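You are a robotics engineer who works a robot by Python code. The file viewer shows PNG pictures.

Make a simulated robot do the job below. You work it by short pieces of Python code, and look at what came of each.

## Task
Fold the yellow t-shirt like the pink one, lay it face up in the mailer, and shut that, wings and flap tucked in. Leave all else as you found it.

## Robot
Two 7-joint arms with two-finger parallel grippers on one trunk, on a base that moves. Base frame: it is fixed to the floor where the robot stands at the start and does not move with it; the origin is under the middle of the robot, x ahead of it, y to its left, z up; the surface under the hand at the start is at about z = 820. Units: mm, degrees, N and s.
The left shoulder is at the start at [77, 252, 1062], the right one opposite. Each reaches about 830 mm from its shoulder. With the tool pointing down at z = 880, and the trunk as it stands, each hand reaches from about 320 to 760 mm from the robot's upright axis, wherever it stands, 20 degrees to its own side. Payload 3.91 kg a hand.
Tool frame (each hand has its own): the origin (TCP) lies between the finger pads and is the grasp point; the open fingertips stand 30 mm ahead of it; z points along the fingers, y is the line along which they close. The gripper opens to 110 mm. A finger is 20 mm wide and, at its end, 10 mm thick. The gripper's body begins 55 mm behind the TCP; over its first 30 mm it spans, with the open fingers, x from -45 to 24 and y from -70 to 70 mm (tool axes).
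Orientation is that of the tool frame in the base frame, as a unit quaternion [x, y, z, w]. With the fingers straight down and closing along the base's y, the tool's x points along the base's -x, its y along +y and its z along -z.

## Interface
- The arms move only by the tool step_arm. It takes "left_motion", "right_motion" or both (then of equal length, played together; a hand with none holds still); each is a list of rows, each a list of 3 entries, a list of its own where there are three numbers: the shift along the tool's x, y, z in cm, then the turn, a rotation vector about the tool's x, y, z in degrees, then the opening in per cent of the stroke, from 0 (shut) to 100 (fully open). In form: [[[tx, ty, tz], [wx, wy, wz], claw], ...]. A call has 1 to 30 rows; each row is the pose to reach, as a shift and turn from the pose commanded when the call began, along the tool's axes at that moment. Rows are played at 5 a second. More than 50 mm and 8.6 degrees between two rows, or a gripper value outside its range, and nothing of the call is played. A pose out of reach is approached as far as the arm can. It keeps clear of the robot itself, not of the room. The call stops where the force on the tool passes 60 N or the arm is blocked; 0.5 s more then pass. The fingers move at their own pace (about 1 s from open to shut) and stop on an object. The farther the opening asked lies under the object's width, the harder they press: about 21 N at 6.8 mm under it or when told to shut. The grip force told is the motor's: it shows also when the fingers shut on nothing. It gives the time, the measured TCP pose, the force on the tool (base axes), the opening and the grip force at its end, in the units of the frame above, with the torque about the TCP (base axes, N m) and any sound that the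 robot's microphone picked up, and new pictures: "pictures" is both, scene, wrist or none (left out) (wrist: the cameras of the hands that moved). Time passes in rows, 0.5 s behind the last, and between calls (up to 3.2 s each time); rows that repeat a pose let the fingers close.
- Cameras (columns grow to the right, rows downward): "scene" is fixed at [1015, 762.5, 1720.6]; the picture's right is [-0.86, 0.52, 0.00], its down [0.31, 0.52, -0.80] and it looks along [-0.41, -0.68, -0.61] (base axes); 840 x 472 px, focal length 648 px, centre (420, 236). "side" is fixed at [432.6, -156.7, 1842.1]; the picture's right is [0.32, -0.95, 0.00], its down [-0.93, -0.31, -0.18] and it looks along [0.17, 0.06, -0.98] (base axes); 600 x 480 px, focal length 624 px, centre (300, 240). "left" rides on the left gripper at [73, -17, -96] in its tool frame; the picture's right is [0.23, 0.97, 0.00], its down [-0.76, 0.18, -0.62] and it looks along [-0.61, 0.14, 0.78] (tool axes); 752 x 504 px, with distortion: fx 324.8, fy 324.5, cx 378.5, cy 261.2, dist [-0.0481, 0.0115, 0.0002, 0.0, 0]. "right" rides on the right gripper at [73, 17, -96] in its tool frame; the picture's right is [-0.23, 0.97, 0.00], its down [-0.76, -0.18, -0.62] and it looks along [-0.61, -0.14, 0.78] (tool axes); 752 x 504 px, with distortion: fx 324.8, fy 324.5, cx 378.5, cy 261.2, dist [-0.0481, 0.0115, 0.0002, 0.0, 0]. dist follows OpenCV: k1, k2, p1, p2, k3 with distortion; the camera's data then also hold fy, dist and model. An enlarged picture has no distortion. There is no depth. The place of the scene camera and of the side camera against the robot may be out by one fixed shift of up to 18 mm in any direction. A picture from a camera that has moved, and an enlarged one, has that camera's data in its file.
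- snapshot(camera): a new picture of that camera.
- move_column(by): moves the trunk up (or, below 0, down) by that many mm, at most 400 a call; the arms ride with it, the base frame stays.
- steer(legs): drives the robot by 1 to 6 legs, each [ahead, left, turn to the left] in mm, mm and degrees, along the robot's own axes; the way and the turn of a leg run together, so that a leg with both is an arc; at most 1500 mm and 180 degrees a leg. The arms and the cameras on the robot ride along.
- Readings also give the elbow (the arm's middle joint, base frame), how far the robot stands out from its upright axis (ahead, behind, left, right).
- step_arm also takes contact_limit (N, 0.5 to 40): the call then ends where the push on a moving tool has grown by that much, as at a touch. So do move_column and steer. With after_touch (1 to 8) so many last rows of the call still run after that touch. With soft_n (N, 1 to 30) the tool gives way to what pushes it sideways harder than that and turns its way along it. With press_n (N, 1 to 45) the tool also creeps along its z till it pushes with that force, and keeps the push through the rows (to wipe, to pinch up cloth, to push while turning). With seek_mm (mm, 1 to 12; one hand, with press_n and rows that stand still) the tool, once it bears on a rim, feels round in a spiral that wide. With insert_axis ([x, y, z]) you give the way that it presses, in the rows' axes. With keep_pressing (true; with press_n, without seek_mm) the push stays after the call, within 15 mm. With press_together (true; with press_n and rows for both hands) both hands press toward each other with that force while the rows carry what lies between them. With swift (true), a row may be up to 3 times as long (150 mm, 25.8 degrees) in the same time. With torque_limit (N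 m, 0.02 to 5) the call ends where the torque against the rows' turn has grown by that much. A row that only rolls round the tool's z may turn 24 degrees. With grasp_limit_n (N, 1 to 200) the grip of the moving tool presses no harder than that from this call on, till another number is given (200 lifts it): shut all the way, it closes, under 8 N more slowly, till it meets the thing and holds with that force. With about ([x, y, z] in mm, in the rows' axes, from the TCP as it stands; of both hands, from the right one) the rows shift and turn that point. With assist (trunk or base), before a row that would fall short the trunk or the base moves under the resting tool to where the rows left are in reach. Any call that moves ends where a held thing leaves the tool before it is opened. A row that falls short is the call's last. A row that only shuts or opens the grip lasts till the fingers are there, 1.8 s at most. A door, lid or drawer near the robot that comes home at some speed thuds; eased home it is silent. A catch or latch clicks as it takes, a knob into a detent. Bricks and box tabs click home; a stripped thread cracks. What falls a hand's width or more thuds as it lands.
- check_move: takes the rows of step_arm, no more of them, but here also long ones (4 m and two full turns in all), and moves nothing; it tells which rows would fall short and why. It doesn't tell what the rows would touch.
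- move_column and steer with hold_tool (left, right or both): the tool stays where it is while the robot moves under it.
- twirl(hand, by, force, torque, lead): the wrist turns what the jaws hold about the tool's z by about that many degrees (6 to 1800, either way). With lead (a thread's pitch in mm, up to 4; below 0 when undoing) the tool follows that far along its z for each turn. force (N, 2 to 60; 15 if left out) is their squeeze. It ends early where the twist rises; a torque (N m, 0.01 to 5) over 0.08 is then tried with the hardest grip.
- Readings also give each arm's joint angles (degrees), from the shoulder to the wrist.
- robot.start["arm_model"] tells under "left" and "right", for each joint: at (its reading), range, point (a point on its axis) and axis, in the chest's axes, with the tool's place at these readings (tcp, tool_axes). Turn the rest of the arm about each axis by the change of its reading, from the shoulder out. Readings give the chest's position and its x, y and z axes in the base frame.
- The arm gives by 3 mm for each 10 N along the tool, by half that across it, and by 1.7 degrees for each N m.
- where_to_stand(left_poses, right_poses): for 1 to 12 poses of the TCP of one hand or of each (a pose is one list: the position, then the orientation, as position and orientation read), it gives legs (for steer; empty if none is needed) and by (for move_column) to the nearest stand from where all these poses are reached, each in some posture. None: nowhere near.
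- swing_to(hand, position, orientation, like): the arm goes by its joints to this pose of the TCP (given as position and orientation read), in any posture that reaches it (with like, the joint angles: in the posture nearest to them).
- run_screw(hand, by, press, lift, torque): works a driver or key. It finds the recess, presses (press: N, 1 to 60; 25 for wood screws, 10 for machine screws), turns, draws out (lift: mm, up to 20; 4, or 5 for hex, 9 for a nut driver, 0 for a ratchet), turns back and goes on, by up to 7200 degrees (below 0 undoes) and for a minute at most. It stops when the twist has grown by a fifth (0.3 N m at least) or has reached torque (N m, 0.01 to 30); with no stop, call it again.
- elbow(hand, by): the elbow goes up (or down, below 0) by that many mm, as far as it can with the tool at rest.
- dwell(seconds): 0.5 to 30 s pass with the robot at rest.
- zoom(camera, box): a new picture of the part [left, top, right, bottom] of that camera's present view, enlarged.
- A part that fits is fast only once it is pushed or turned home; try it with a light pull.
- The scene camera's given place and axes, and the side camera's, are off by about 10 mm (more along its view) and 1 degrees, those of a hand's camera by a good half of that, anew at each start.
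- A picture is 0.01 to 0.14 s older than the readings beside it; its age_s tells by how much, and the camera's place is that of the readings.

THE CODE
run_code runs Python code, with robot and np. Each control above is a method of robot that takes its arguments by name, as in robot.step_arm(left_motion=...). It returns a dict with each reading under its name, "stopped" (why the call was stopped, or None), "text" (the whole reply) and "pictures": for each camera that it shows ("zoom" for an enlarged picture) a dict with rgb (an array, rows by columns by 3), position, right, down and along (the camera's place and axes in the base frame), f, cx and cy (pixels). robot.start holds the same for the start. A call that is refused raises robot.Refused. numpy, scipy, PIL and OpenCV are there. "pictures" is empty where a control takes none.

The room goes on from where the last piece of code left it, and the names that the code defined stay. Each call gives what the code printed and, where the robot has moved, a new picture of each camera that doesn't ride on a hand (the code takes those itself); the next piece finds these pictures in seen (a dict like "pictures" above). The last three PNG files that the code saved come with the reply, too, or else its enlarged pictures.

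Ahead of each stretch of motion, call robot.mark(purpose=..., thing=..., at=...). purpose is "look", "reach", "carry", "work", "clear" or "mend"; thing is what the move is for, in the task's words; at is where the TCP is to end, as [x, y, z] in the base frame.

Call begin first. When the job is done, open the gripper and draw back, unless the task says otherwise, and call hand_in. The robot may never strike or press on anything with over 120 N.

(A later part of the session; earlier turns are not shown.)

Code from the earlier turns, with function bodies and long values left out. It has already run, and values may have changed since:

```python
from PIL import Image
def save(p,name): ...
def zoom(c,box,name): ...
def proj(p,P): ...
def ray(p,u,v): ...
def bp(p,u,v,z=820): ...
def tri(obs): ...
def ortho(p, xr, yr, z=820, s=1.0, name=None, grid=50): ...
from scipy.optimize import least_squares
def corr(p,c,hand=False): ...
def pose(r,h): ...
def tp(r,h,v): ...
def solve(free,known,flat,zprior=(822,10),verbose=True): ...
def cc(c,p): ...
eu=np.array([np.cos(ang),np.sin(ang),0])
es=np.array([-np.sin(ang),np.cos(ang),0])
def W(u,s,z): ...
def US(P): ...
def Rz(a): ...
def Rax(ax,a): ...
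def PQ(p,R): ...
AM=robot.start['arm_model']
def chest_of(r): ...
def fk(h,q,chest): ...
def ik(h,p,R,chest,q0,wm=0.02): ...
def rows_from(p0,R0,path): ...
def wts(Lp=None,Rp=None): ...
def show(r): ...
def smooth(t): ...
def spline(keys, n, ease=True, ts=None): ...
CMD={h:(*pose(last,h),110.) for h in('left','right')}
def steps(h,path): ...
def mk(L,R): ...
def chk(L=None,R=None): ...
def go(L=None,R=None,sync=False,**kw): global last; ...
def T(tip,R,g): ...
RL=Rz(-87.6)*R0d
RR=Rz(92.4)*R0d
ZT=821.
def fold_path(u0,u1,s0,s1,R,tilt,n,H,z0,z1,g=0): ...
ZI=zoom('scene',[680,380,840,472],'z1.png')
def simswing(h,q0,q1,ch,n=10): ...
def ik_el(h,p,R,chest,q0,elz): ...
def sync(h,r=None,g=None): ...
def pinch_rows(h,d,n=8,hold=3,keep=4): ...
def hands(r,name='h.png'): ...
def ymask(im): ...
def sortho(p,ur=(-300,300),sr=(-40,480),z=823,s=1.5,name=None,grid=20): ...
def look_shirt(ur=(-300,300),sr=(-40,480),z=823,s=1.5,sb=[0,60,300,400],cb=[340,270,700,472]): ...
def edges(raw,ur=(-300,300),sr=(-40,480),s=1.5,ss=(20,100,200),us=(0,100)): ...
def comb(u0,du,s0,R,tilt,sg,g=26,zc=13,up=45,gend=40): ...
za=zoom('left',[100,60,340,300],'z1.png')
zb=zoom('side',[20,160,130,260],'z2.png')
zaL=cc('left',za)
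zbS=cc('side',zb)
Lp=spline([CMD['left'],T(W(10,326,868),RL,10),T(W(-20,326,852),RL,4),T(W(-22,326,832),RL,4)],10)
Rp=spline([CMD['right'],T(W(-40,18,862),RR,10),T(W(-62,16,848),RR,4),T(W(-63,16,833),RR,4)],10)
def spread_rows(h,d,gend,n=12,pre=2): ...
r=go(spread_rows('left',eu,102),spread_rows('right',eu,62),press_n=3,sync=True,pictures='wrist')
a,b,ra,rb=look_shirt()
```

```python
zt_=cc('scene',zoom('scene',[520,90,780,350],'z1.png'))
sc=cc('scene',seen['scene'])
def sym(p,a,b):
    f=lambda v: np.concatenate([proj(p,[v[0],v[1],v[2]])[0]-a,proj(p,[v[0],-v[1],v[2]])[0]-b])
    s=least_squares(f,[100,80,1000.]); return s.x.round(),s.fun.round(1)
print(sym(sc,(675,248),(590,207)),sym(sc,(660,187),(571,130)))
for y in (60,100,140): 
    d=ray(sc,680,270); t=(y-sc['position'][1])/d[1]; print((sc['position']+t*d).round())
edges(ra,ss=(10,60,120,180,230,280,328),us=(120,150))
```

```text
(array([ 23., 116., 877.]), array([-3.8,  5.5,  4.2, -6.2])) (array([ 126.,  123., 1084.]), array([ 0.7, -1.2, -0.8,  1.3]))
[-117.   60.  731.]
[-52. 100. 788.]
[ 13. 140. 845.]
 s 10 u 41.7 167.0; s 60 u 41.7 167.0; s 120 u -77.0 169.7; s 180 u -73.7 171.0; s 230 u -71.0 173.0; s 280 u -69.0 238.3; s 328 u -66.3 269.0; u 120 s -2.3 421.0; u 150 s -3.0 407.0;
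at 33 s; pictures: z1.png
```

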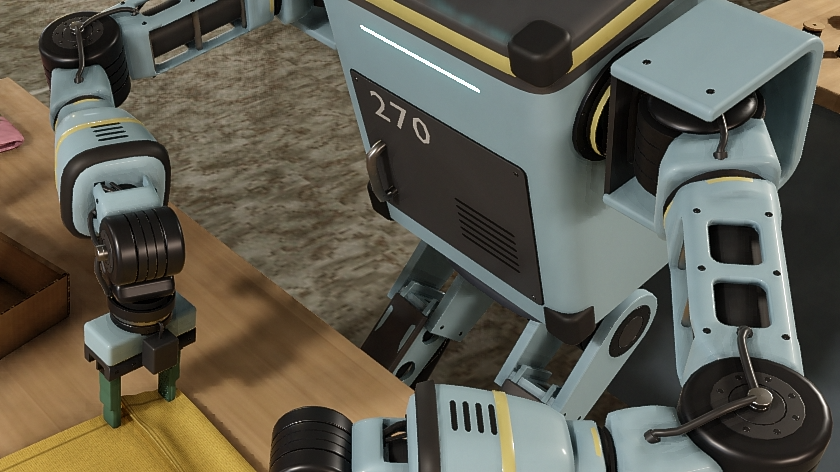

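```python
zi=cc('scene',ZI)
cor=bp(zi,460,257,820); print('corner',cor)
for uv in[(330,395),(295,470),(248,457),(243,470)]:
    d=ray(zi,*uv); print(uv,[ (zi['position']+d*(y-zi['position'][1])/d[1]).round().tolist() for y in(460,445,430)])
def chest_at(bx,by,hd,base=None):
    cp=np.array([38,0,1171.5]); ca=np.array([[0.913,0,-0.408],[0,1,0],[0.408,0,0.913]])
    Rh=Rz(hd).as_matrix(); return Rh@cp+[bx,by,0], ca@Rh.T
SEED={'left':np.array([97,49,-86,90,79,-82,-46.]),'right':np.array([101,12,-93,86,78,-83,-18.])}
def feas(h,pz,chs,seed=None):
    q,e,a,pts=ik(h,pz[0],pz[1],chs,SEED[h] if seed is None else seed,wm=0.01); rg=np.array(AM[h]['range'])
    return q,e,a,np.minimum(q-rg[:,0],rg[:,1]-q).min(),pts
def tiltU(a): return Rax(eu,a)
print(( tiltU(30)*RR).apply([0,0,1]))
for st_ in[(100,60,0),(100,80,0),(110,80,0),(100,60,8),(110,40,12),(120,70,5)]:
    chs=chest_at(*st_); out=[]
    for nm,h,pz in[('Lfar','left',T(W(252,328,821),RL,0)),('Rfar','right',T(W(147,20,821),RR,0)),('Lend','left',T(W(-30,335,835),Rax(es,-28)*RL,0)),('Rend','right',T(W(55,20,835),Rax(es,-28)*RR,0)),
        ('Rsh30','right',T(W(-50,415,825),tiltU(30)*RR,0)),('Rsh40','right',T(W(-50,415,825),tiltU(40)*RR,0)),('Lsh','left',T(W(88,410,825),tiltU(-35)*RL,0)),('Lh0','left',T(W(75,20,835),tiltU(-10)*RL,0)),('Rh','right',T(W(-65,25,835),tiltU(50)*RR,0))]:
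        q,e,a,m,pts=feas(h,pz,chs); out.append(f'{nm}:{e:.0f}/{m:.0f}')
    print(st_,' '.join(out))
```

```text
corner [187.01609142 481.75280795 820.        ]
(330, 395) [[172.0, 460.0, 705.0], [129.0, 445.0, 654.0], [87.0, 430.0, 603.0]]
(295, 470) [[170.0, 460.0, 659.0], [128.0, 445.0, 605.0], [85.0, 430.0, 551.0]]
(248, 457) [[213.0, 460.0, 700.0], [172.0, 445.0, 649.0], [132.0, 430.0, 597.0]]
(243, 470) [[212.0, 460.0, 692.0], [171.0, 445.0, 640.0], [131.0, 430.0, 588.0]]
[-0.02093783  0.49956142 -0.8660254 ]
(100, 60, 0) Lfar:0/35 Rfar:0/36 Lend:2/0 Rend:0/28 Rsh30:6/0 Rsh40:0/4 Lsh:0/47 Lh0:0/31 Rh:0/21
(100, 80, 0) Lfar:0/35 Rfar:0/36 Lend:1/0 Rend:0/26 Rsh30:0/2 Rsh40:0/8 Lsh:0/49 Lh0:0/27 Rh:0/20
(110, 80, 0) Lfar:0/35 Rfar:0/36 Lend:8/0 Rend:0/24 Rsh30:0/2 Rsh40:0/8 Lsh:0/50 Lh0:0/28 Rh:0/19
(100, 60, 8) Lfar:3/9 Rfar:0/36 Lend:0/6 Rend:0/21 Rsh30:0/8 Rsh40:0/13 Lsh:0/42 Lh0:0/19 Rh:0/14
(110, 40, 12) Lfar:7/9 Rfar:0/36 Lend:0/7 Rend:0/18 Rsh30:0/9 Rsh40:0/14 Lsh:0/40 Lh0:0/18 Rh:0/10
(120, 70, 5) Lfar:0/35 Rfar:0/36 Lend:0/0 Rend:0/19 Rsh30:0/6 Rsh40:0/12 Lsh:0/47 Lh0:0/23 Rh:0/13
at 33 s; pictures: none, as the robot has not moved
```

```python
robot.mark(purpose='reach',thing='yellow t-shirt, far sleeve and hem corner',at=[float(x) for x in W(248,327,852)])
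pl=US(CMD['left'][0]);pr=US(CMD['right'][0])
Lp=spline([CMD['left'],T(W(pl[0],pl[1],842),RL,101),T(W(pl[0]+30,327,862),RL,70),T(W(130,327,866),RL,32)],8,ts=[0,2,4,8])
Rp=spline([CMD['right'],T(W(pr[0],pr[1],842),RR,62),T(W(pr[0]+25,17,862),RR,48),T(W(45,17,866),RR,30)],8,ts=[0,2,4,8])
print(steps('left',Lp),steps('right',Rp))
r=go(Lp,Rp)
r=robot.steer(legs=[[102,76,4]],hold_tool='both'); show(r); last=r
sync('left');sync('right')
a,b,ra,rb=look_shirt()
```

```text
(np.float64(25.662430212087095), np.float64(0.14273716887930987)) (np.float64(22.132480720920444), np.float64(0.21891726944357306))
left [635.1 309.3 896.9] [0.694 0.72  0.003 0.002] F [0.4, 0.1, -0.2] T [-0.02, 0.0, 0.01] w 31.8 g 0.1 q [102.  34. -82.  60.  81. -86. -63.] el [ 346.  414. 1112.]
right [563.9  -2.8 896.4] [ 0.723 -0.691  0.003  0.   ] F [0.2, -0.3, -0.5] T [-0.02, 0.0, 0.03] w 30.3 g 0.1 q [105.   6. -89.  66.  81. -86. -32.] el [ 387. -254. 1110.]
t 35.4 stopped None base [0.5, 1.4, -0.2] chest [39.1, 0.2, 1171.8] [0.9134, 0.0, -0.407] trunk [-425.0, 89.0] out [691.0, 280.0, 482.0, 320.0]
  | left joints allow a turn about the tool's z of: [110.0, -230.0] / right joints allow a turn about the tool's z of: [230.0, -140.0]
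  err left [ 0.3 -1.6  0.9] 0.5
  err right [ 1.1 -0.4  0.4] 0.4
left [634.8 309.  896.8] [0.693 0.721 0.002 0.   ] F [-0.1, -0.1, -0.4] T [-0.01, -0.03, -0.02] w 31.8 g 0.0 q [101.  35. -85.  88.  80. -88. -39.] el [ 410.  521. 1105.]
right [563.9  -2.5 896.3] [ 0.723 -0.691  0.003  0.   ] F [-0.1, 0.7, -0.2] T [0.01, 0.02, -0.01] w 30.3 g 0.1 q [104.  32. -91. 107.  80. -86. -13.] el [ 474. -296. 1112.]
t 38.6 stopped None base [99.0, 80.9, 3.8] chest [136.0, 81.9, 1171.5] [0.9113, 0.0627, -0.4068] trunk [-425.0, 89.0] out [607.0, 280.0, 488.0, 463.0]
at 39 s; pictures: scene, side, o1.png
```

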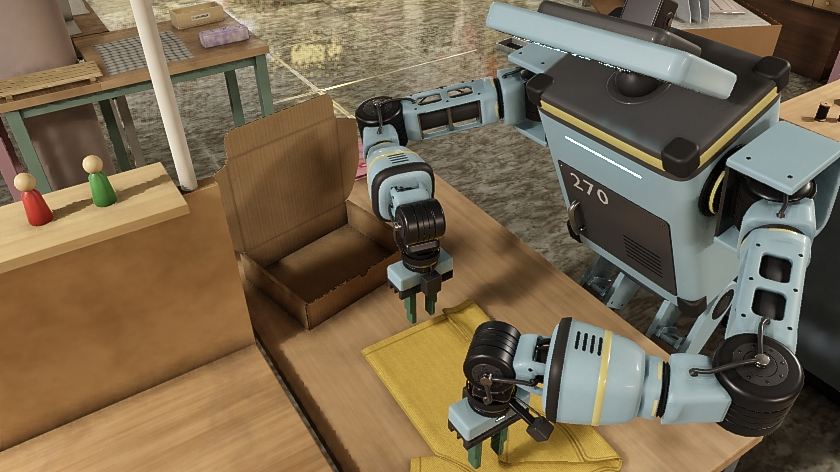

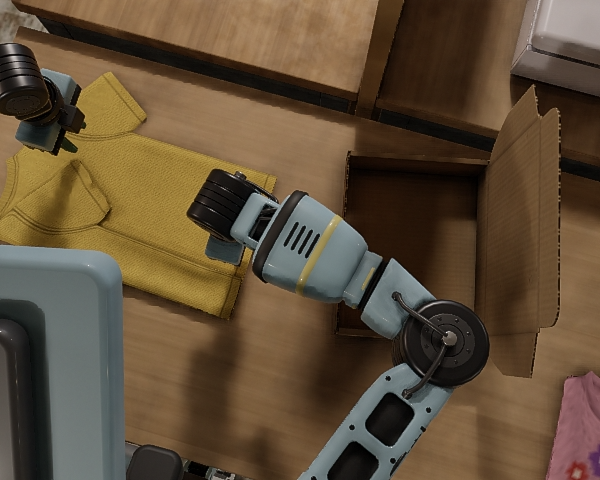

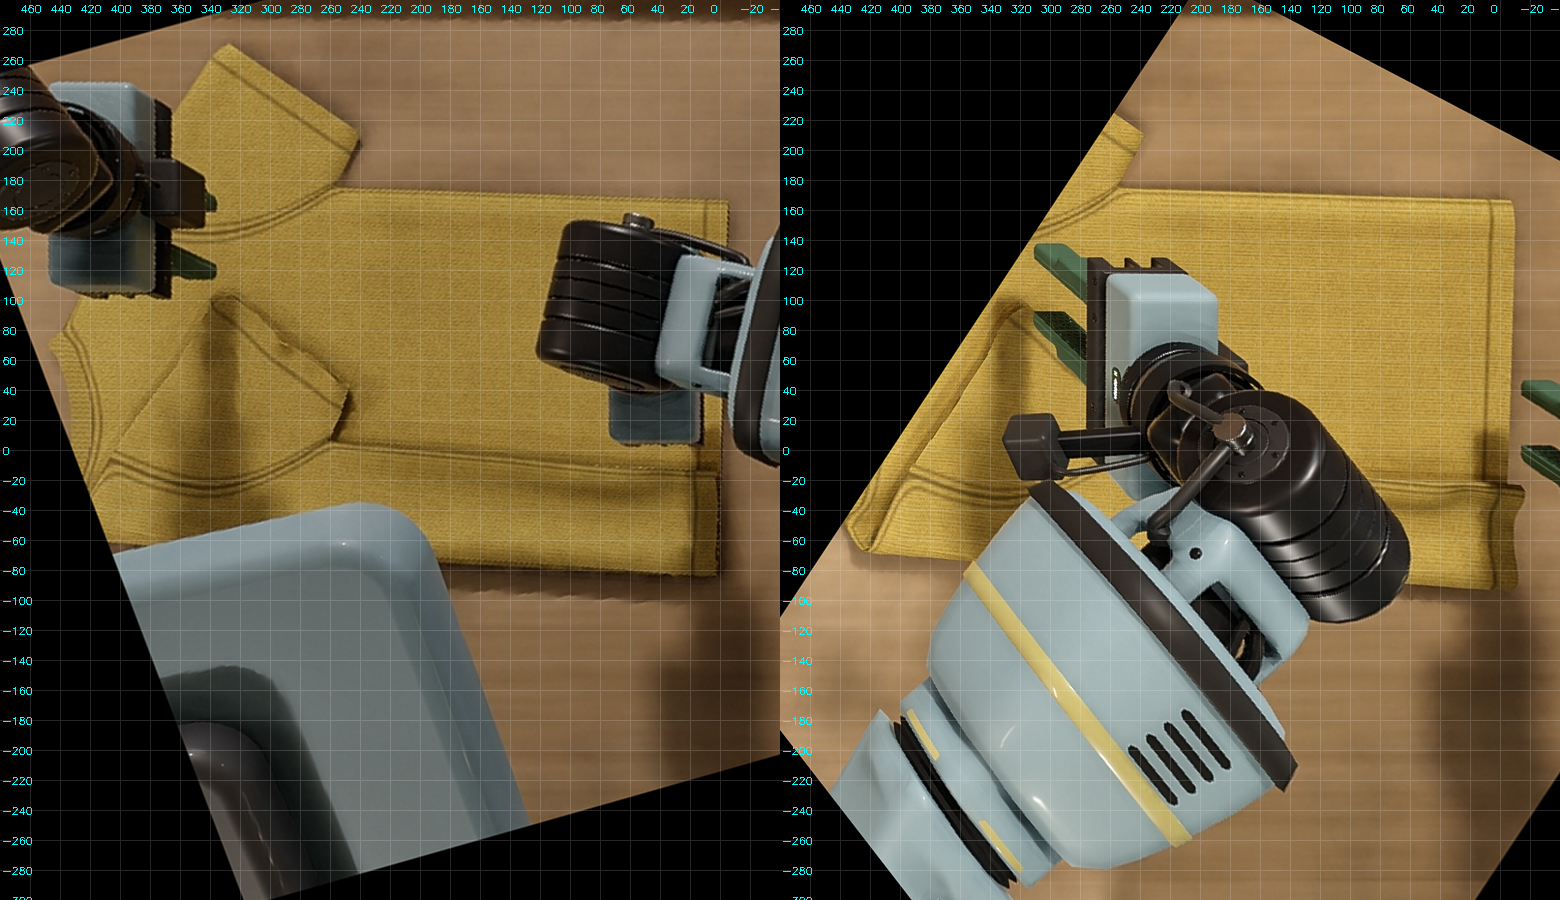

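```python
RL2=Rz(-2.5)*RL; RR2=Rz(-2.5)*RR
Lp=spline([CMD['left'],T(W(248,327,843),RL2,32)],6); Rp=spline([CMD['right'],T(W(146,17,843),RR2,30)],6)
Lf=fold_path(234,-8,327,339,RL2,-22,14,108,ZT+1,ZT+18); Rf=fold_path(133,57,17,20.5,RR2,-22,14,31,ZT+1,ZT+14)
c_=chk(Lp+[T(W(248,327,ZT),RL2,32)]+Lf,Rp+[T(W(146,17,ZT),RR2,30)]+Rf)
r=go(Lp,Rp,pictures='wrist'); hands(r)
a=sortho(cc('left',r['pictures']['left']),(150,310),(250,410),z=823,s=4,grid=10)[0]
b=sortho(cc('right',r['pictures']['right']),(60,220),(-60,100),z=823,s=4,grid=10)[0]
Image.fromarray(np.hstack([a,b])).save('o1.png')
```

```text
CHK every row is in reach
left [753.1 316.5 872.1] [ 0.708  0.706 -0.002  0.003] F [0.5, -0.4, 0.4] T [-0.01, -0.05, 0.02] w 31.8 g 0.1 q [102.  13. -82.  39.  79. -84. -68.] el [ 459.  403. 1103.]
right [662.9   1.8 873.3] [ 0.707 -0.707 -0.001  0.002] F [-0.3, 0.5, -0.8] T [0.0, 0.02, 0.02] w 30.3 g 0.1 q [102.  23. -90.  80.  80. -84. -29.] el [ 488. -250. 1101.]
t 40.4 stopped None base [99.1, 81.0, 3.8] chest [136.3, 82.3, 1171.5] [0.9113, 0.0627, -0.407] trunk [-425.0, 89.0] out [727.0, 280.0, 368.0, 423.0]
  | left joints allow a turn about the tool's z of: [100.0, -240.0] / right joints allow a turn about the tool's z of: [200.0, -140.0]
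  err left [ 0.4  0.7 -0.9] 0.4
  err right [-0.9  0.   0.3] 0.3
at 40 s; pictures: scene, side, h.png, o1.png
```

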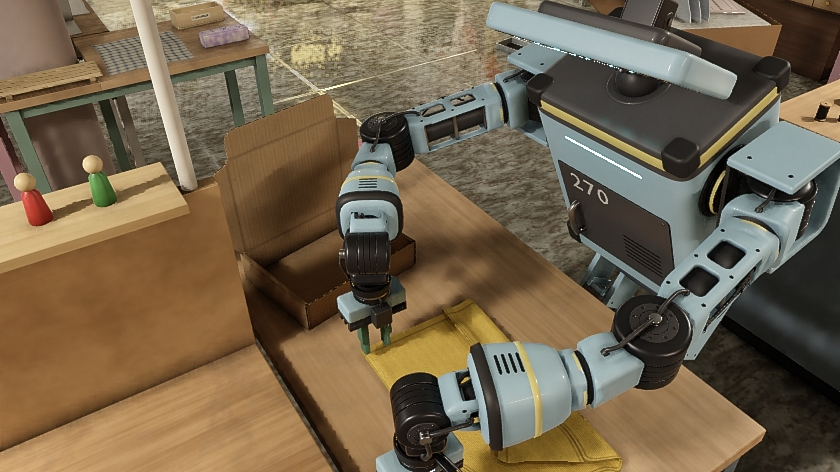

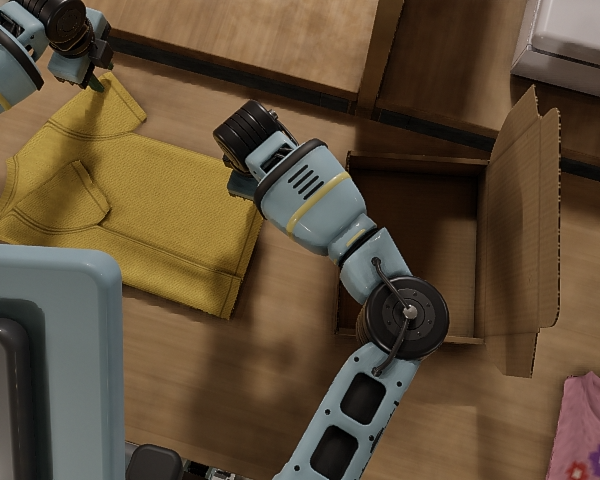

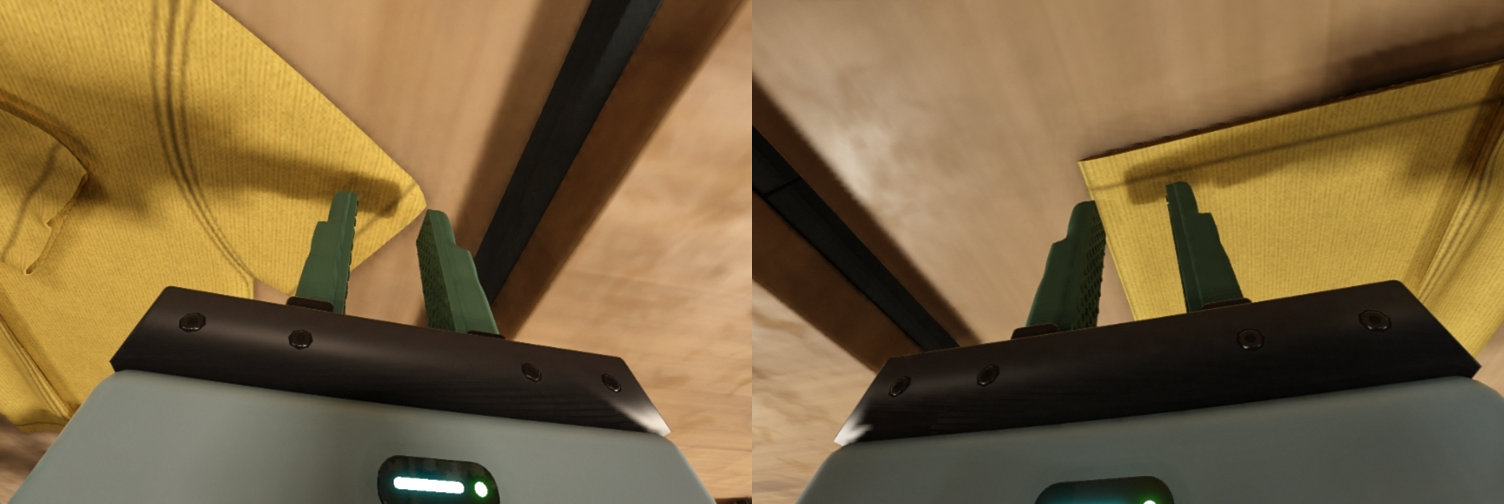

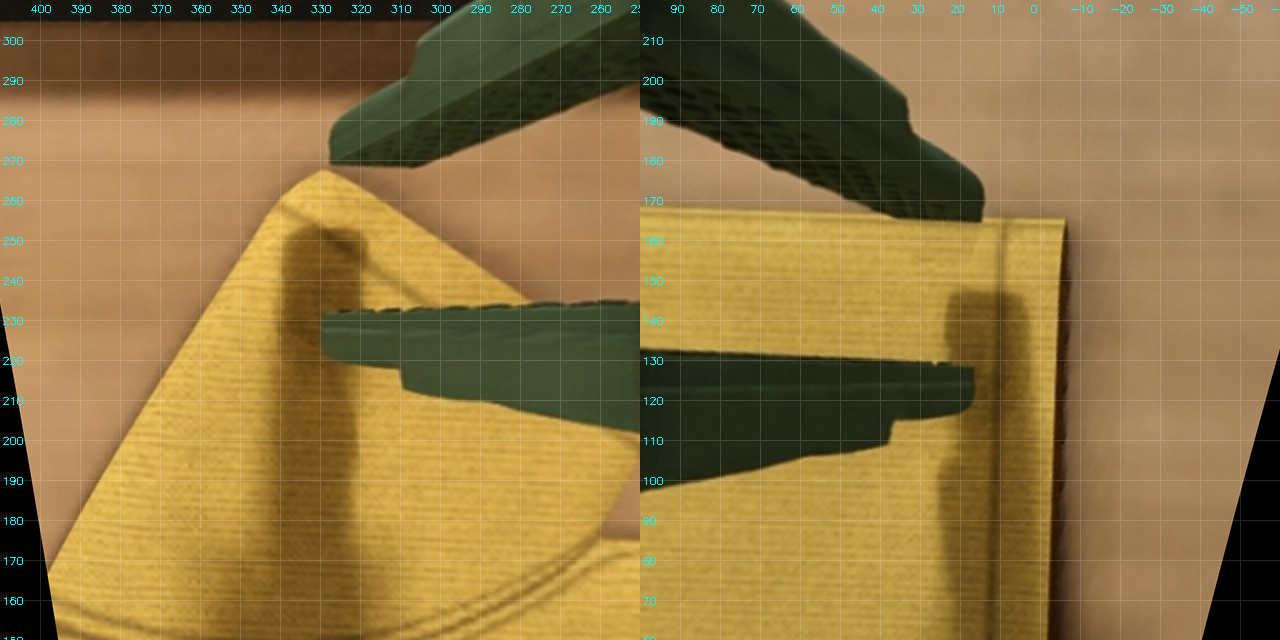

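```python
Lp=spline([CMD['left'],T(W(245,328,827),RL2,32)],3,ease=False); Rp=spline([CMD['right'],T(W(145,16,827),RR2,30)],3,ease=False)
r=go(Lp,Rp)
robot.mark(purpose='work',thing='yellow t-shirt: pinch far sleeve and hem corner',at=[float(x) for x in W(231,328,852)])
r=go([CMD['left']]*5,[CMD['right']]*5,press_n=7,sync=True)
sync('left');sync('right')
r=go(pinch_rows('left',-eu,n=7,hold=2),pinch_rows('right',-eu,n=7,hold=2),press_n=7,sync=True,pictures='wrist')
sync('left');sync('right'); hands(r)
a,b,ra,rb=look_shirt(); edges(ra,ss=(10,60,120,180,230,280,328),us=(120,150))
print(US(CMD['left'][0]),US(CMD['right'][0]))
```

```text
left [749.8 316.6 856.2] [ 0.708  0.707 -0.002  0.003] F [0.4, 0.2, -0.5] T [0.0, 0.03, 0.0] w 31.8 g 0.0 q [101.  13. -83.  39.  79. -82. -68.] el [ 457.  404. 1092.]
right [663.4   1.4 856.2] [ 0.707 -0.707 -0.001  0.002] F [0.3, 0.1, -1.6] T [-0.02, -0.03, 0.0] w 30.3 g 0.1 q [102.  23. -91.  79.  80. -82. -29.] el [ 489. -253. 1093.]
t 41.4 stopped None base [99.2, 81.0, 3.8] chest [137.4, 83.1, 1171.6] [0.9112, 0.0627, -0.4072] trunk [-425.0, 89.0] out [723.0, 280.0, 369.0, 423.0]
  | left joints allow a turn about the tool's z of: [100.0, -240.0] / right joints allow a turn about the tool's z of: [200.0, -140.0]
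  err left [ 0.2 -0.1 -0.8] 0.4
  err right [ 0.6  0.6 -0.8] 0.3
left [750.1 316.3 852.6] [ 0.708  0.707 -0.002  0.004] F [-0.2, -1.0, 7.3] T [-0.02, 0.03, 0.02] w 31.9 g 0.1 q [100.  13. -82.  38.  79. -82. -69.] el [ 457.  405. 1088.]
right [6.613e+02 7.000e-01 8.529e+02] [ 0.707 -0.707 -0.001  0.001] F [0.1, -1.0, 7.9] T [-0.06, 0.11, 0.01] w 30.2 g 0.1 q [101.  23. -91.  79.  80. -82. -30.] el [ 491. -247. 1091.]
t 42.5 stopped None base [99.2, 81.0, 3.8] chest [134.9, 82.1, 1172.7] [0.9117, 0.0627, -0.406] trunk [-425.0, 89.0] out [723.0, 280.0, 366.0, 422.0]
  | left joints allow a turn about the tool's z of: [100.0, -240.0] / right joints allow a turn about the tool's z of: [200.0, -140.0]
  err left [ 0.5 -0.4 -4.4] 0.5
  err right [-1.5 -0.1 -4.1] 0.2
left [737.3 315.2 852.6] [0.708 0.706 0.002 0.002] F [0.1, -0.1, 6.0] T [-0.06, -0.02, 0.01] w 4.1 g 5.4 q [100.  17. -82.  47.  78. -83. -64.] el [ 452.  422. 1087.]
right [6.492e+02 8.000e-01 8.521e+02] [-0.707  0.707 -0.002  0.001] F [0.8, 0.2, 7.1] T [-0.02, 0.03, -0.01] w 4.1 g 20.9 q [101.  24. -91.  83.  79. -82. -27.] el [ 489. -259. 1093.]
t 49.3 stopped None base [99.2, 81.0, 3.8] chest [135.3, 82.2, 1172.5] [0.9115, 0.0627, -0.4066] trunk [-425.0, 89.0] out [710.0, 280.0, 390.0, 429.0]
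  | left joints allow a turn about the tool's z of: [100.0, -240.0] / right joints allow a turn about the tool's z of: [200.0, -140.0]
  err left [ 1.2 -0.5  2.2] 0.5
  err right [0.9 0.6 1.6] 0.4
 s 10 u -82.3 88.3; s 60 u -79.7 98.3; s 120 u -77.0 164.3; s 180 u -74.3 172.3; s 230 u -35.0 177.0; s 280 u -40.3 238.3; s 328 u -51.7 217.0; u 120 s 67.7 420.3; u 150 s 70.3 406.3;
[232.60949354 327.04618606 850.80022758] [131.41979362  16.60826714 849.97097612]
at 49 s; pictures: scene, side, h.png, o1.png
```

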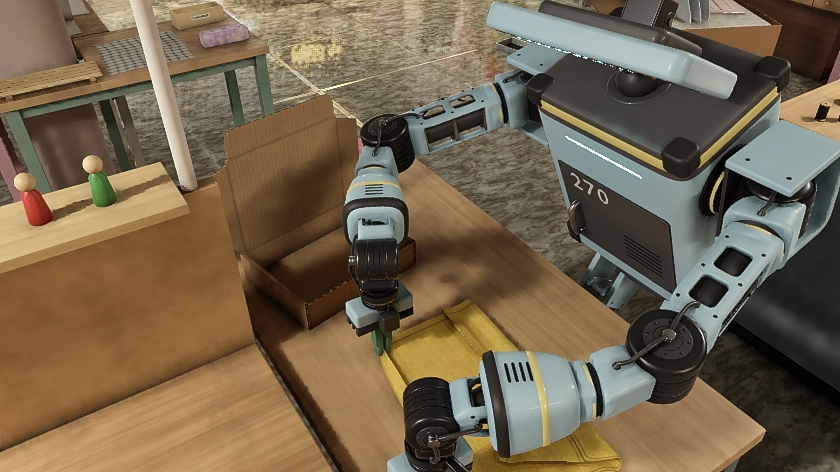

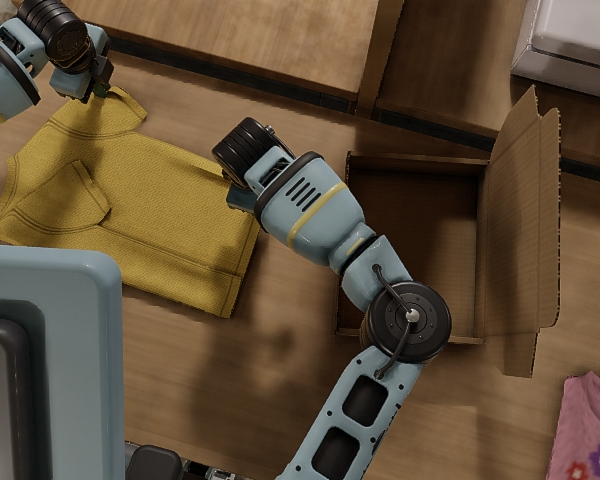

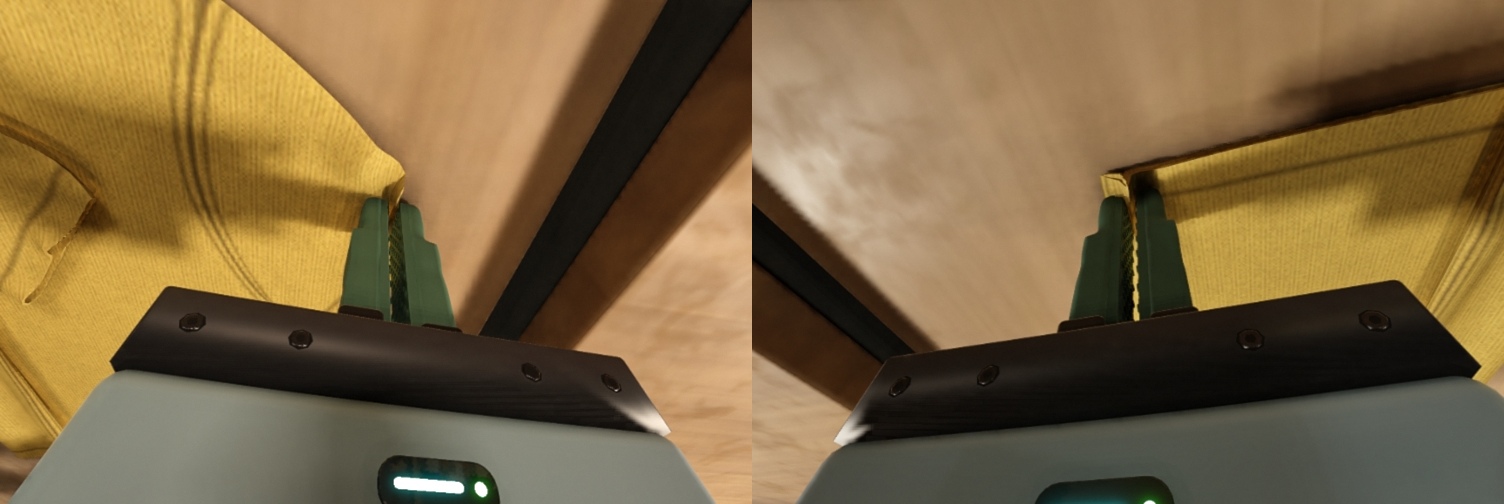

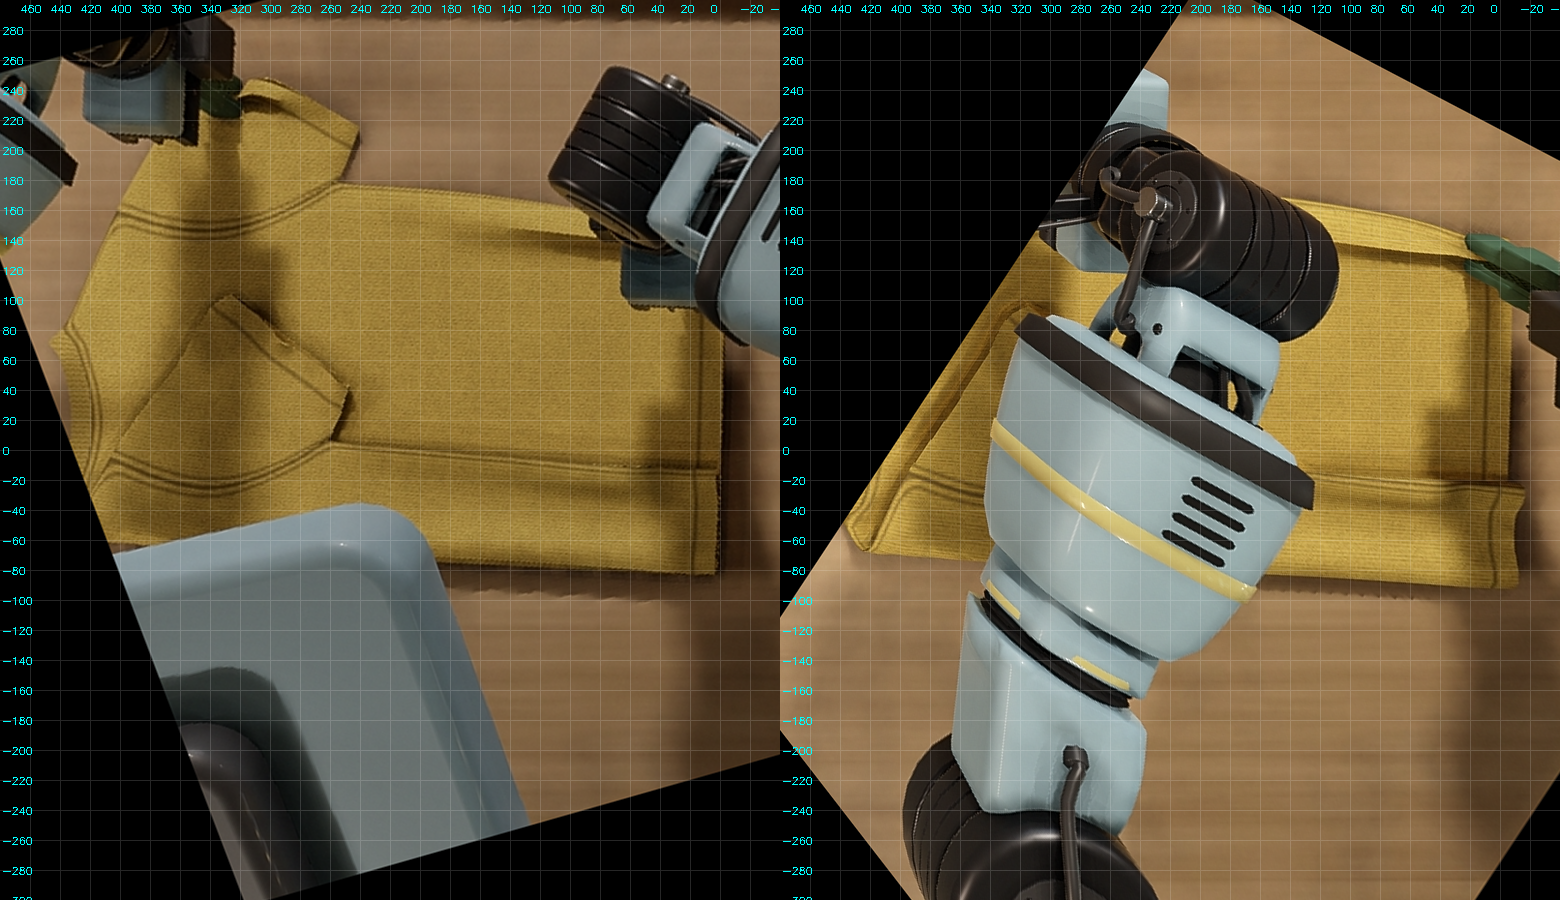

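```python
Lf=fold_path(232.6,-6,327,339,RL2,-22,18,104,ZT+1,ZT+17); Rf=fold_path(131.4,60,16.6,20,RR2,-22,18,28,ZT+1,ZT+13)
print(steps('left',Lf),steps('right',Rf))
c_=chk(Lf,Rf)
if 'every row' in c_['text']:
    robot.mark(purpose='work',thing='yellow t-shirt: fold the far side in',at=[float(x) for x in Lf[-1][0]])
    r=go(Lf,Rf,pictures='wrist'); hands(r)
    a,b,ra,rb=look_shirt(ur=(-140,200),s=1.5); edges(ra,ur=(-140,200),ss=(10,60,120,180,230,280,328),us=(80,))
```

```text
(np.float64(23.963124434014418), np.float64(2.271381602122756)) (np.float64(8.023604062295338), np.float64(2.2713816021227573))
CHK every row is in reach
left [485.9 316.2 864.2] [0.694 0.696 0.134 0.126] F [-0.1, -0.4, -0.1] T [0.04, -0.02, 0.0] w 4.3 g 4.6 q [ 88.  55. -88. 134.  45. -82. -12.] el [ 313.  607. 1072.]
right [ 5.658e+02 -7.000e-01  8.600e+02] [-0.691  0.697 -0.128  0.141] F [-0.3, -0.3, 0.0] T [0.0, 0.03, 0.02] w 3.8 g 20.6 q [100.  33. -98. 117.  50. -82.   4.] el [ 467. -305. 1092.]
t 53.4 stopped None base [99.2, 81.0, 3.8] chest [137.1, 82.4, 1173.4] [0.9122, 0.0628, -0.4048] trunk [-425.0, 89.0] out [493.0, 280.0, 573.0, 475.0]
  | left joints allow a turn about the tool's z of: [190.0, -250.0] / right joints allow a turn about the tool's z of: [240.0, -200.0]
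  err left [-1.3 -0.5 -1.6] 0.9
  err right [-0.7 -1.4 -1.8] 0.4
 s 60 u -79.7 -57.7; s 120 u -75.7 99.0; s 180 u -72.3 101.7; s 230 u -35.0 103.7; s 280 u -40.3 106.3; s 328 u -50.3 110.3; u 80 s 2.3 439.0;
at 54 s; pictures: scene, side, h.png, o1.png
```

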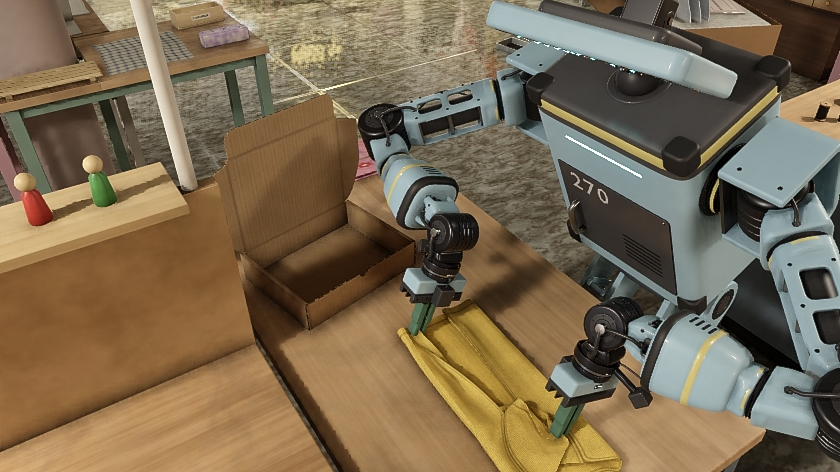

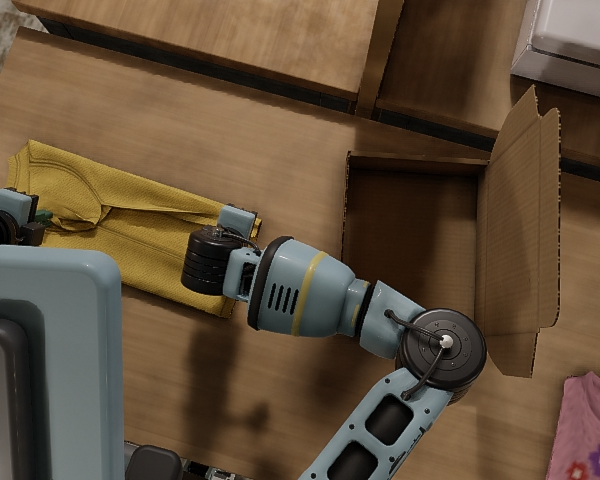

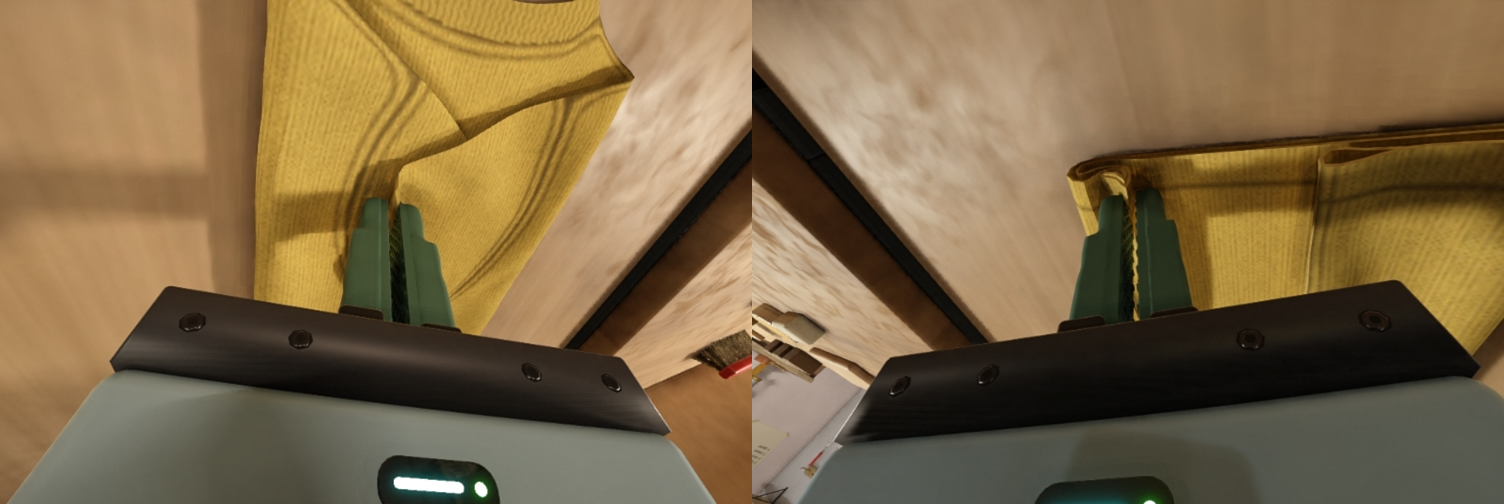

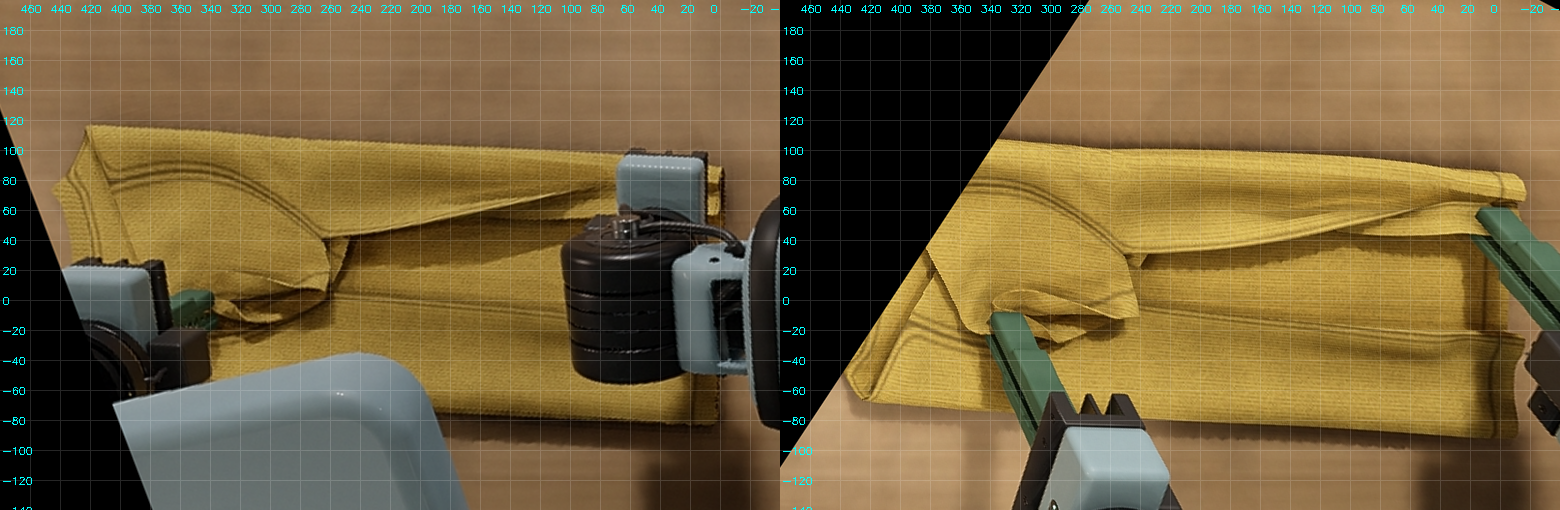

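```python
def comb2(u0,du,s0,R,tilt,z0,zc,g,up,gend):
    ks=[(0.0,z0+1.5,tilt*0.85,g*0.55),(0.03,z0+1,tilt*0.6,g),(0.12,(z0+zc)/2,tilt*0.35,g),(0.26,zc+0.5,tilt*0.15,g),(0.42,zc,0,g),(0.58,zc,0,g),(0.74,zc,0,g),(0.9,zc+1,0,g),(1.04,zc+7,0,g),(1.14,zc+20,0,(g+gend)/2),(1.2,up,0,gend)]
    return [T(W(u0+du*a,s0-0.045*du*a,z),Rax(es,t)*R,gg) for a,z,t,gg in ks]
Lc=comb2(-6,-58,339,RL2,-22,838,833.5,18,868,30); Rc=comb2(60,-50,20,RR2,-22,834,830,16,866,30)
print(steps('left',Lc),steps('right',Rc))
c_=chk(Lc,Rc)
if 'every row' in c_['text']:
    robot.mark(purpose='clear',thing='yellow t-shirt: let the far flap go and unroll its edge',at=[float(x) for x in Lc[-1][0]])
    r=go(Lc,Rc,pictures='wrist'); hands(r)
    a,b,ra,rb=look_shirt(ur=(-140,200),s=1.5); edges(ra,ur=(-140,200),ss=(10,60,120,180,230,280,328),us=(80,))
```

```text
(np.float64(14.912576020258882), np.float64(5.500000000000002)) (np.float64(16.279380362900785), np.float64(5.500000000000002))
CHK every row is in reach
left [426.8 318.  897.5] [ 0.708  0.707 -0.001 -0.001] F [0.5, -0.2, 1.2] T [-0.01, -0.01, 0.0] w 29.8 g 0.1 q [ 93.  56. -84. 135.  74. -90. -15.] el [ 319.  609. 1093.]
right [5.162e+02 2.000e-01 8.947e+02] [-0.705  0.71   0.001 -0.002] F [0.2, 0.2, -0.3] T [-0.05, 0.01, 0.02] w 29.7 g 0.1 q [102.  33. -91. 116.  78. -88.  -3.] el [ 474. -306. 1105.]
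t 56.1 stopped None base [99.2, 81.0, 3.8] chest [137.2, 82.4, 1173.0] [0.9119, 0.0628, -0.4055] trunk [-425.0, 89.0] out [470.0, 280.0, 577.0, 469.0]
  | left joints allow a turn about the tool's z of: [160.0, -190.0] / right joints allow a turn about the tool's z of: [180.0, -170.0]
  err left [-1.9  0.6 -0.5] 0.2
  err right [-1.4 -1.2 -1.3] 0.4
 s 10 u -49.7 -18.3; s 60 u -95.0 -48.3; s 120 u -87.0 79.7; s 180 u -82.3 89.7; s 230 u -34.3 97.0; s 280 u -39.7 103.0; s 328 u -50.3 111.0; u 80 s 122.3 439.0;
at 56 s; pictures: scene, side, h.png, o1.png
```

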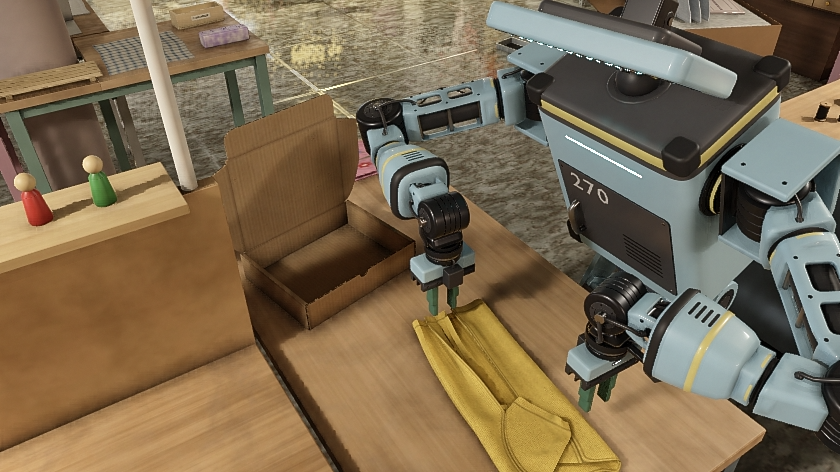

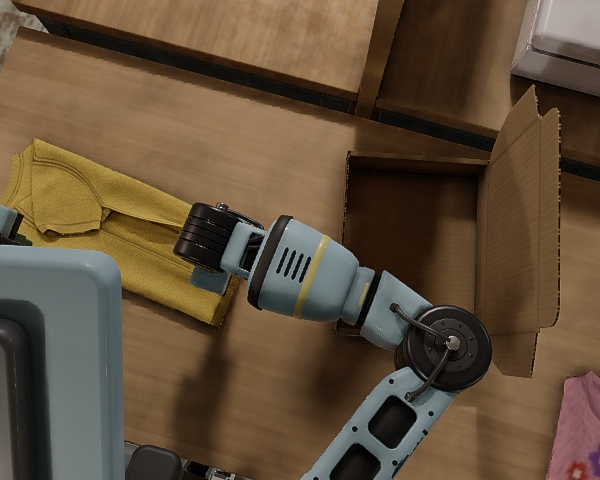

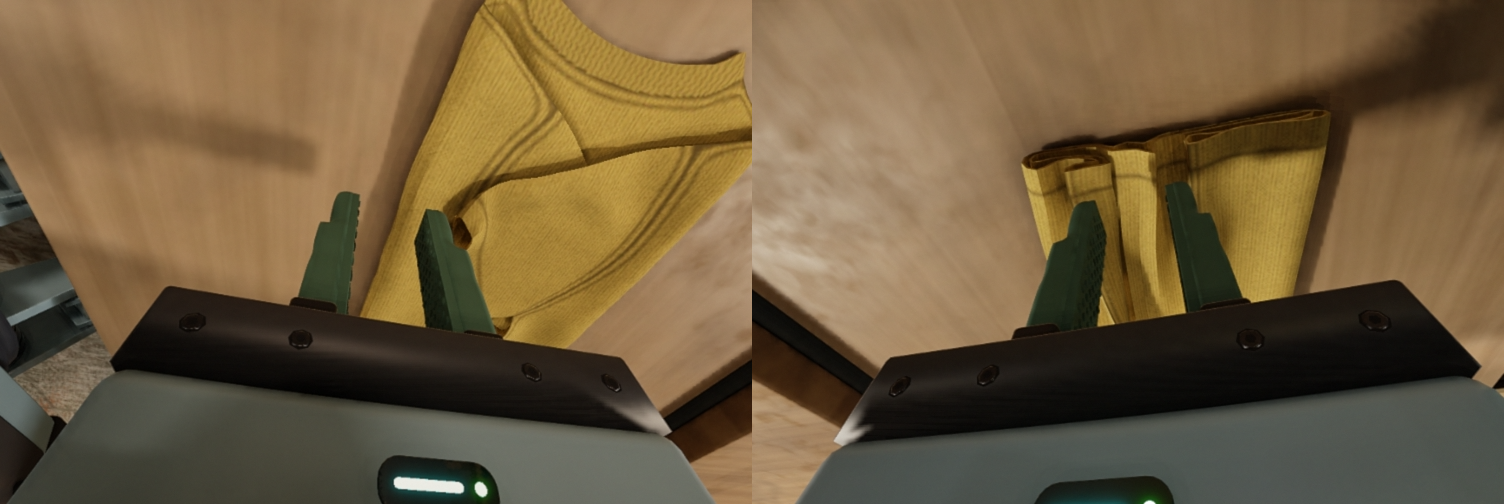

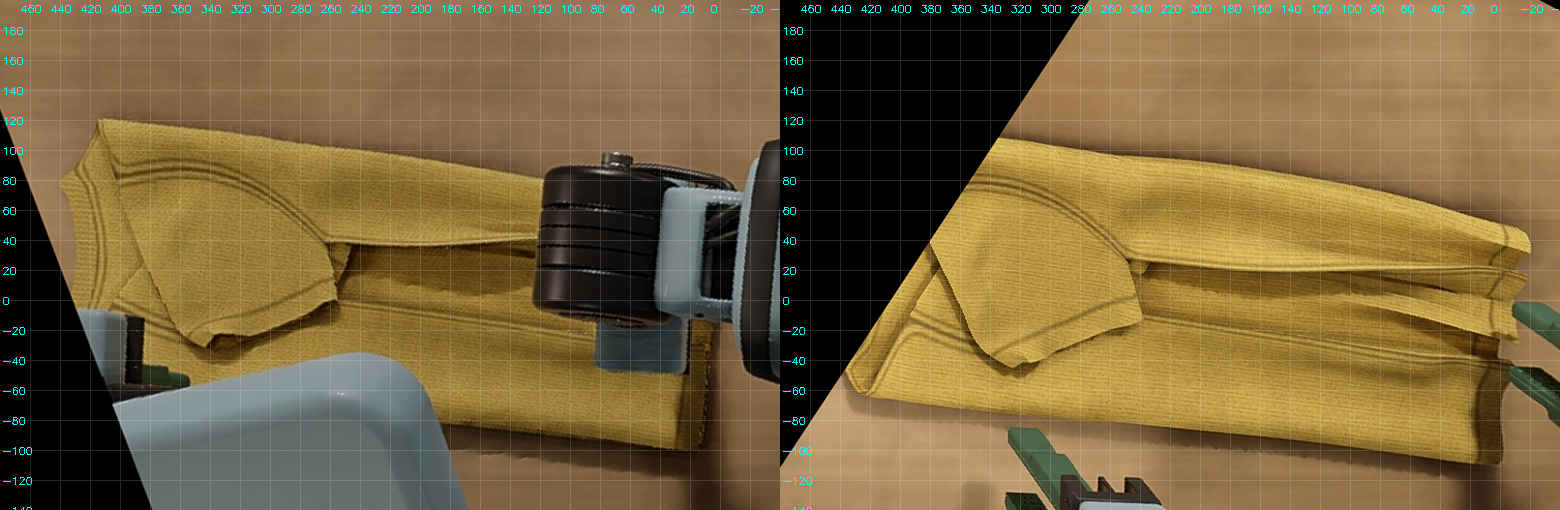

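```python
zr=zoom('right',[240,70,600,310],'z1.png')
zs=zoom('scene',[400,285,520,365],'z2.png')
zl=zoom('left',[380,100,620,340],'z3.png')
```

```text
at 56 s; pictures: z1.png, z2.png, z3.png
```

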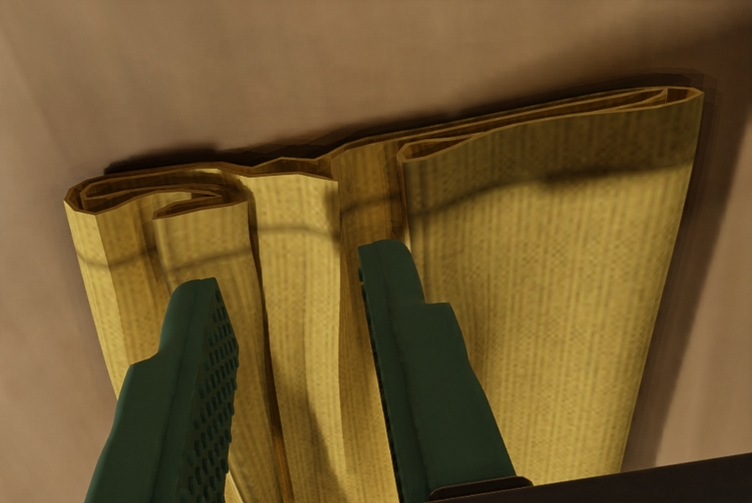

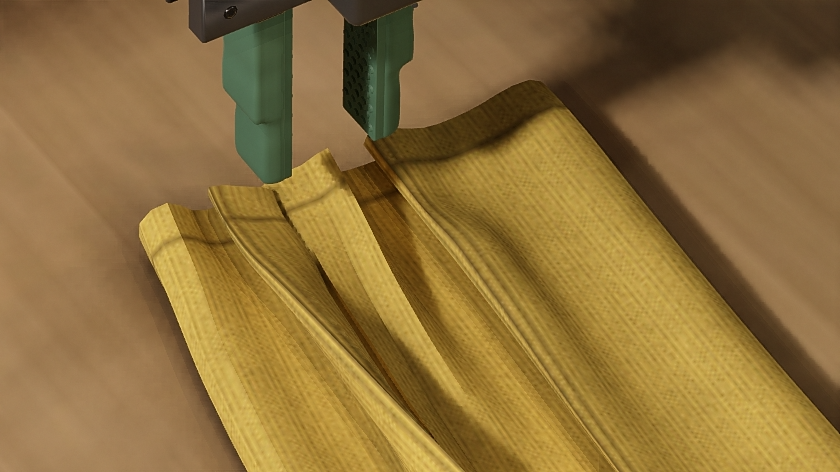

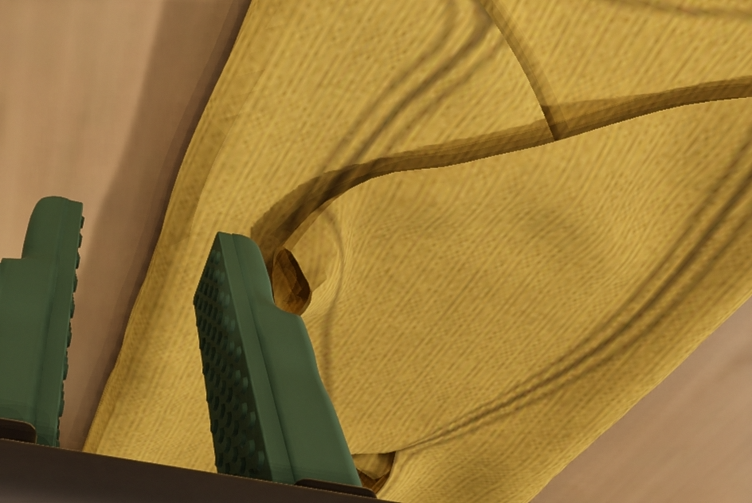

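```python
zrR=cc('right',zr); zsS=cc('scene',zs)
for nm,a_,b_ in [('farfold',(66,203),(142,222)),('fartop',(97,214),(166,204)),('tabend',(155,213),(210,187)),('tabbend',(246,200),(278,190)),('ruck',(337,181),(329,150)),('nearedge',(402,155),(367,141)),('nearfold',(702,93),(535,81))]:
    P,e=tri([(zrR,*a_),(zsS,*b_)]); print(nm,US(P).round(1),np.round(e,1))
print(US(CMD['right'][0]),US(CMD['left'][0]))
r_=robot.snapshot(camera='left'); HL=cc('left',r_['pictures']['left'])
A=sortho(HL,(-100,160),(280,480),z=827,s=3,grid=20)[0]; B=sortho(a,(-100,160),(280,480),z=827,s=3,grid=20)[0]
Image.fromarray(np.hstack([A,B])).save('o1.png')
```

```text
farfold [ 49.4  -5.2 835.2] [1. 1.]
fartop [ 41.3  -2.5 841.2] [1.3 1.3]
tabend [2.670e+01 6.000e-01 8.438e+02] [0.7 0.7]
tabbend [  5.5   7.  836.3] [0.7 0.7]
ruck [-16.3   6.2 842.3] [0.1 0.1]
nearedge [-32.    6.1 838.1] [0.1 0.1]
nearfold [-98.4  12.1 836.1] [0.2 0.2]
[3.58000293e-14 2.27000000e+01 8.96000000e+02] [-75.6   342.132 898.   ]
at 56 s; pictures: o1.png
```

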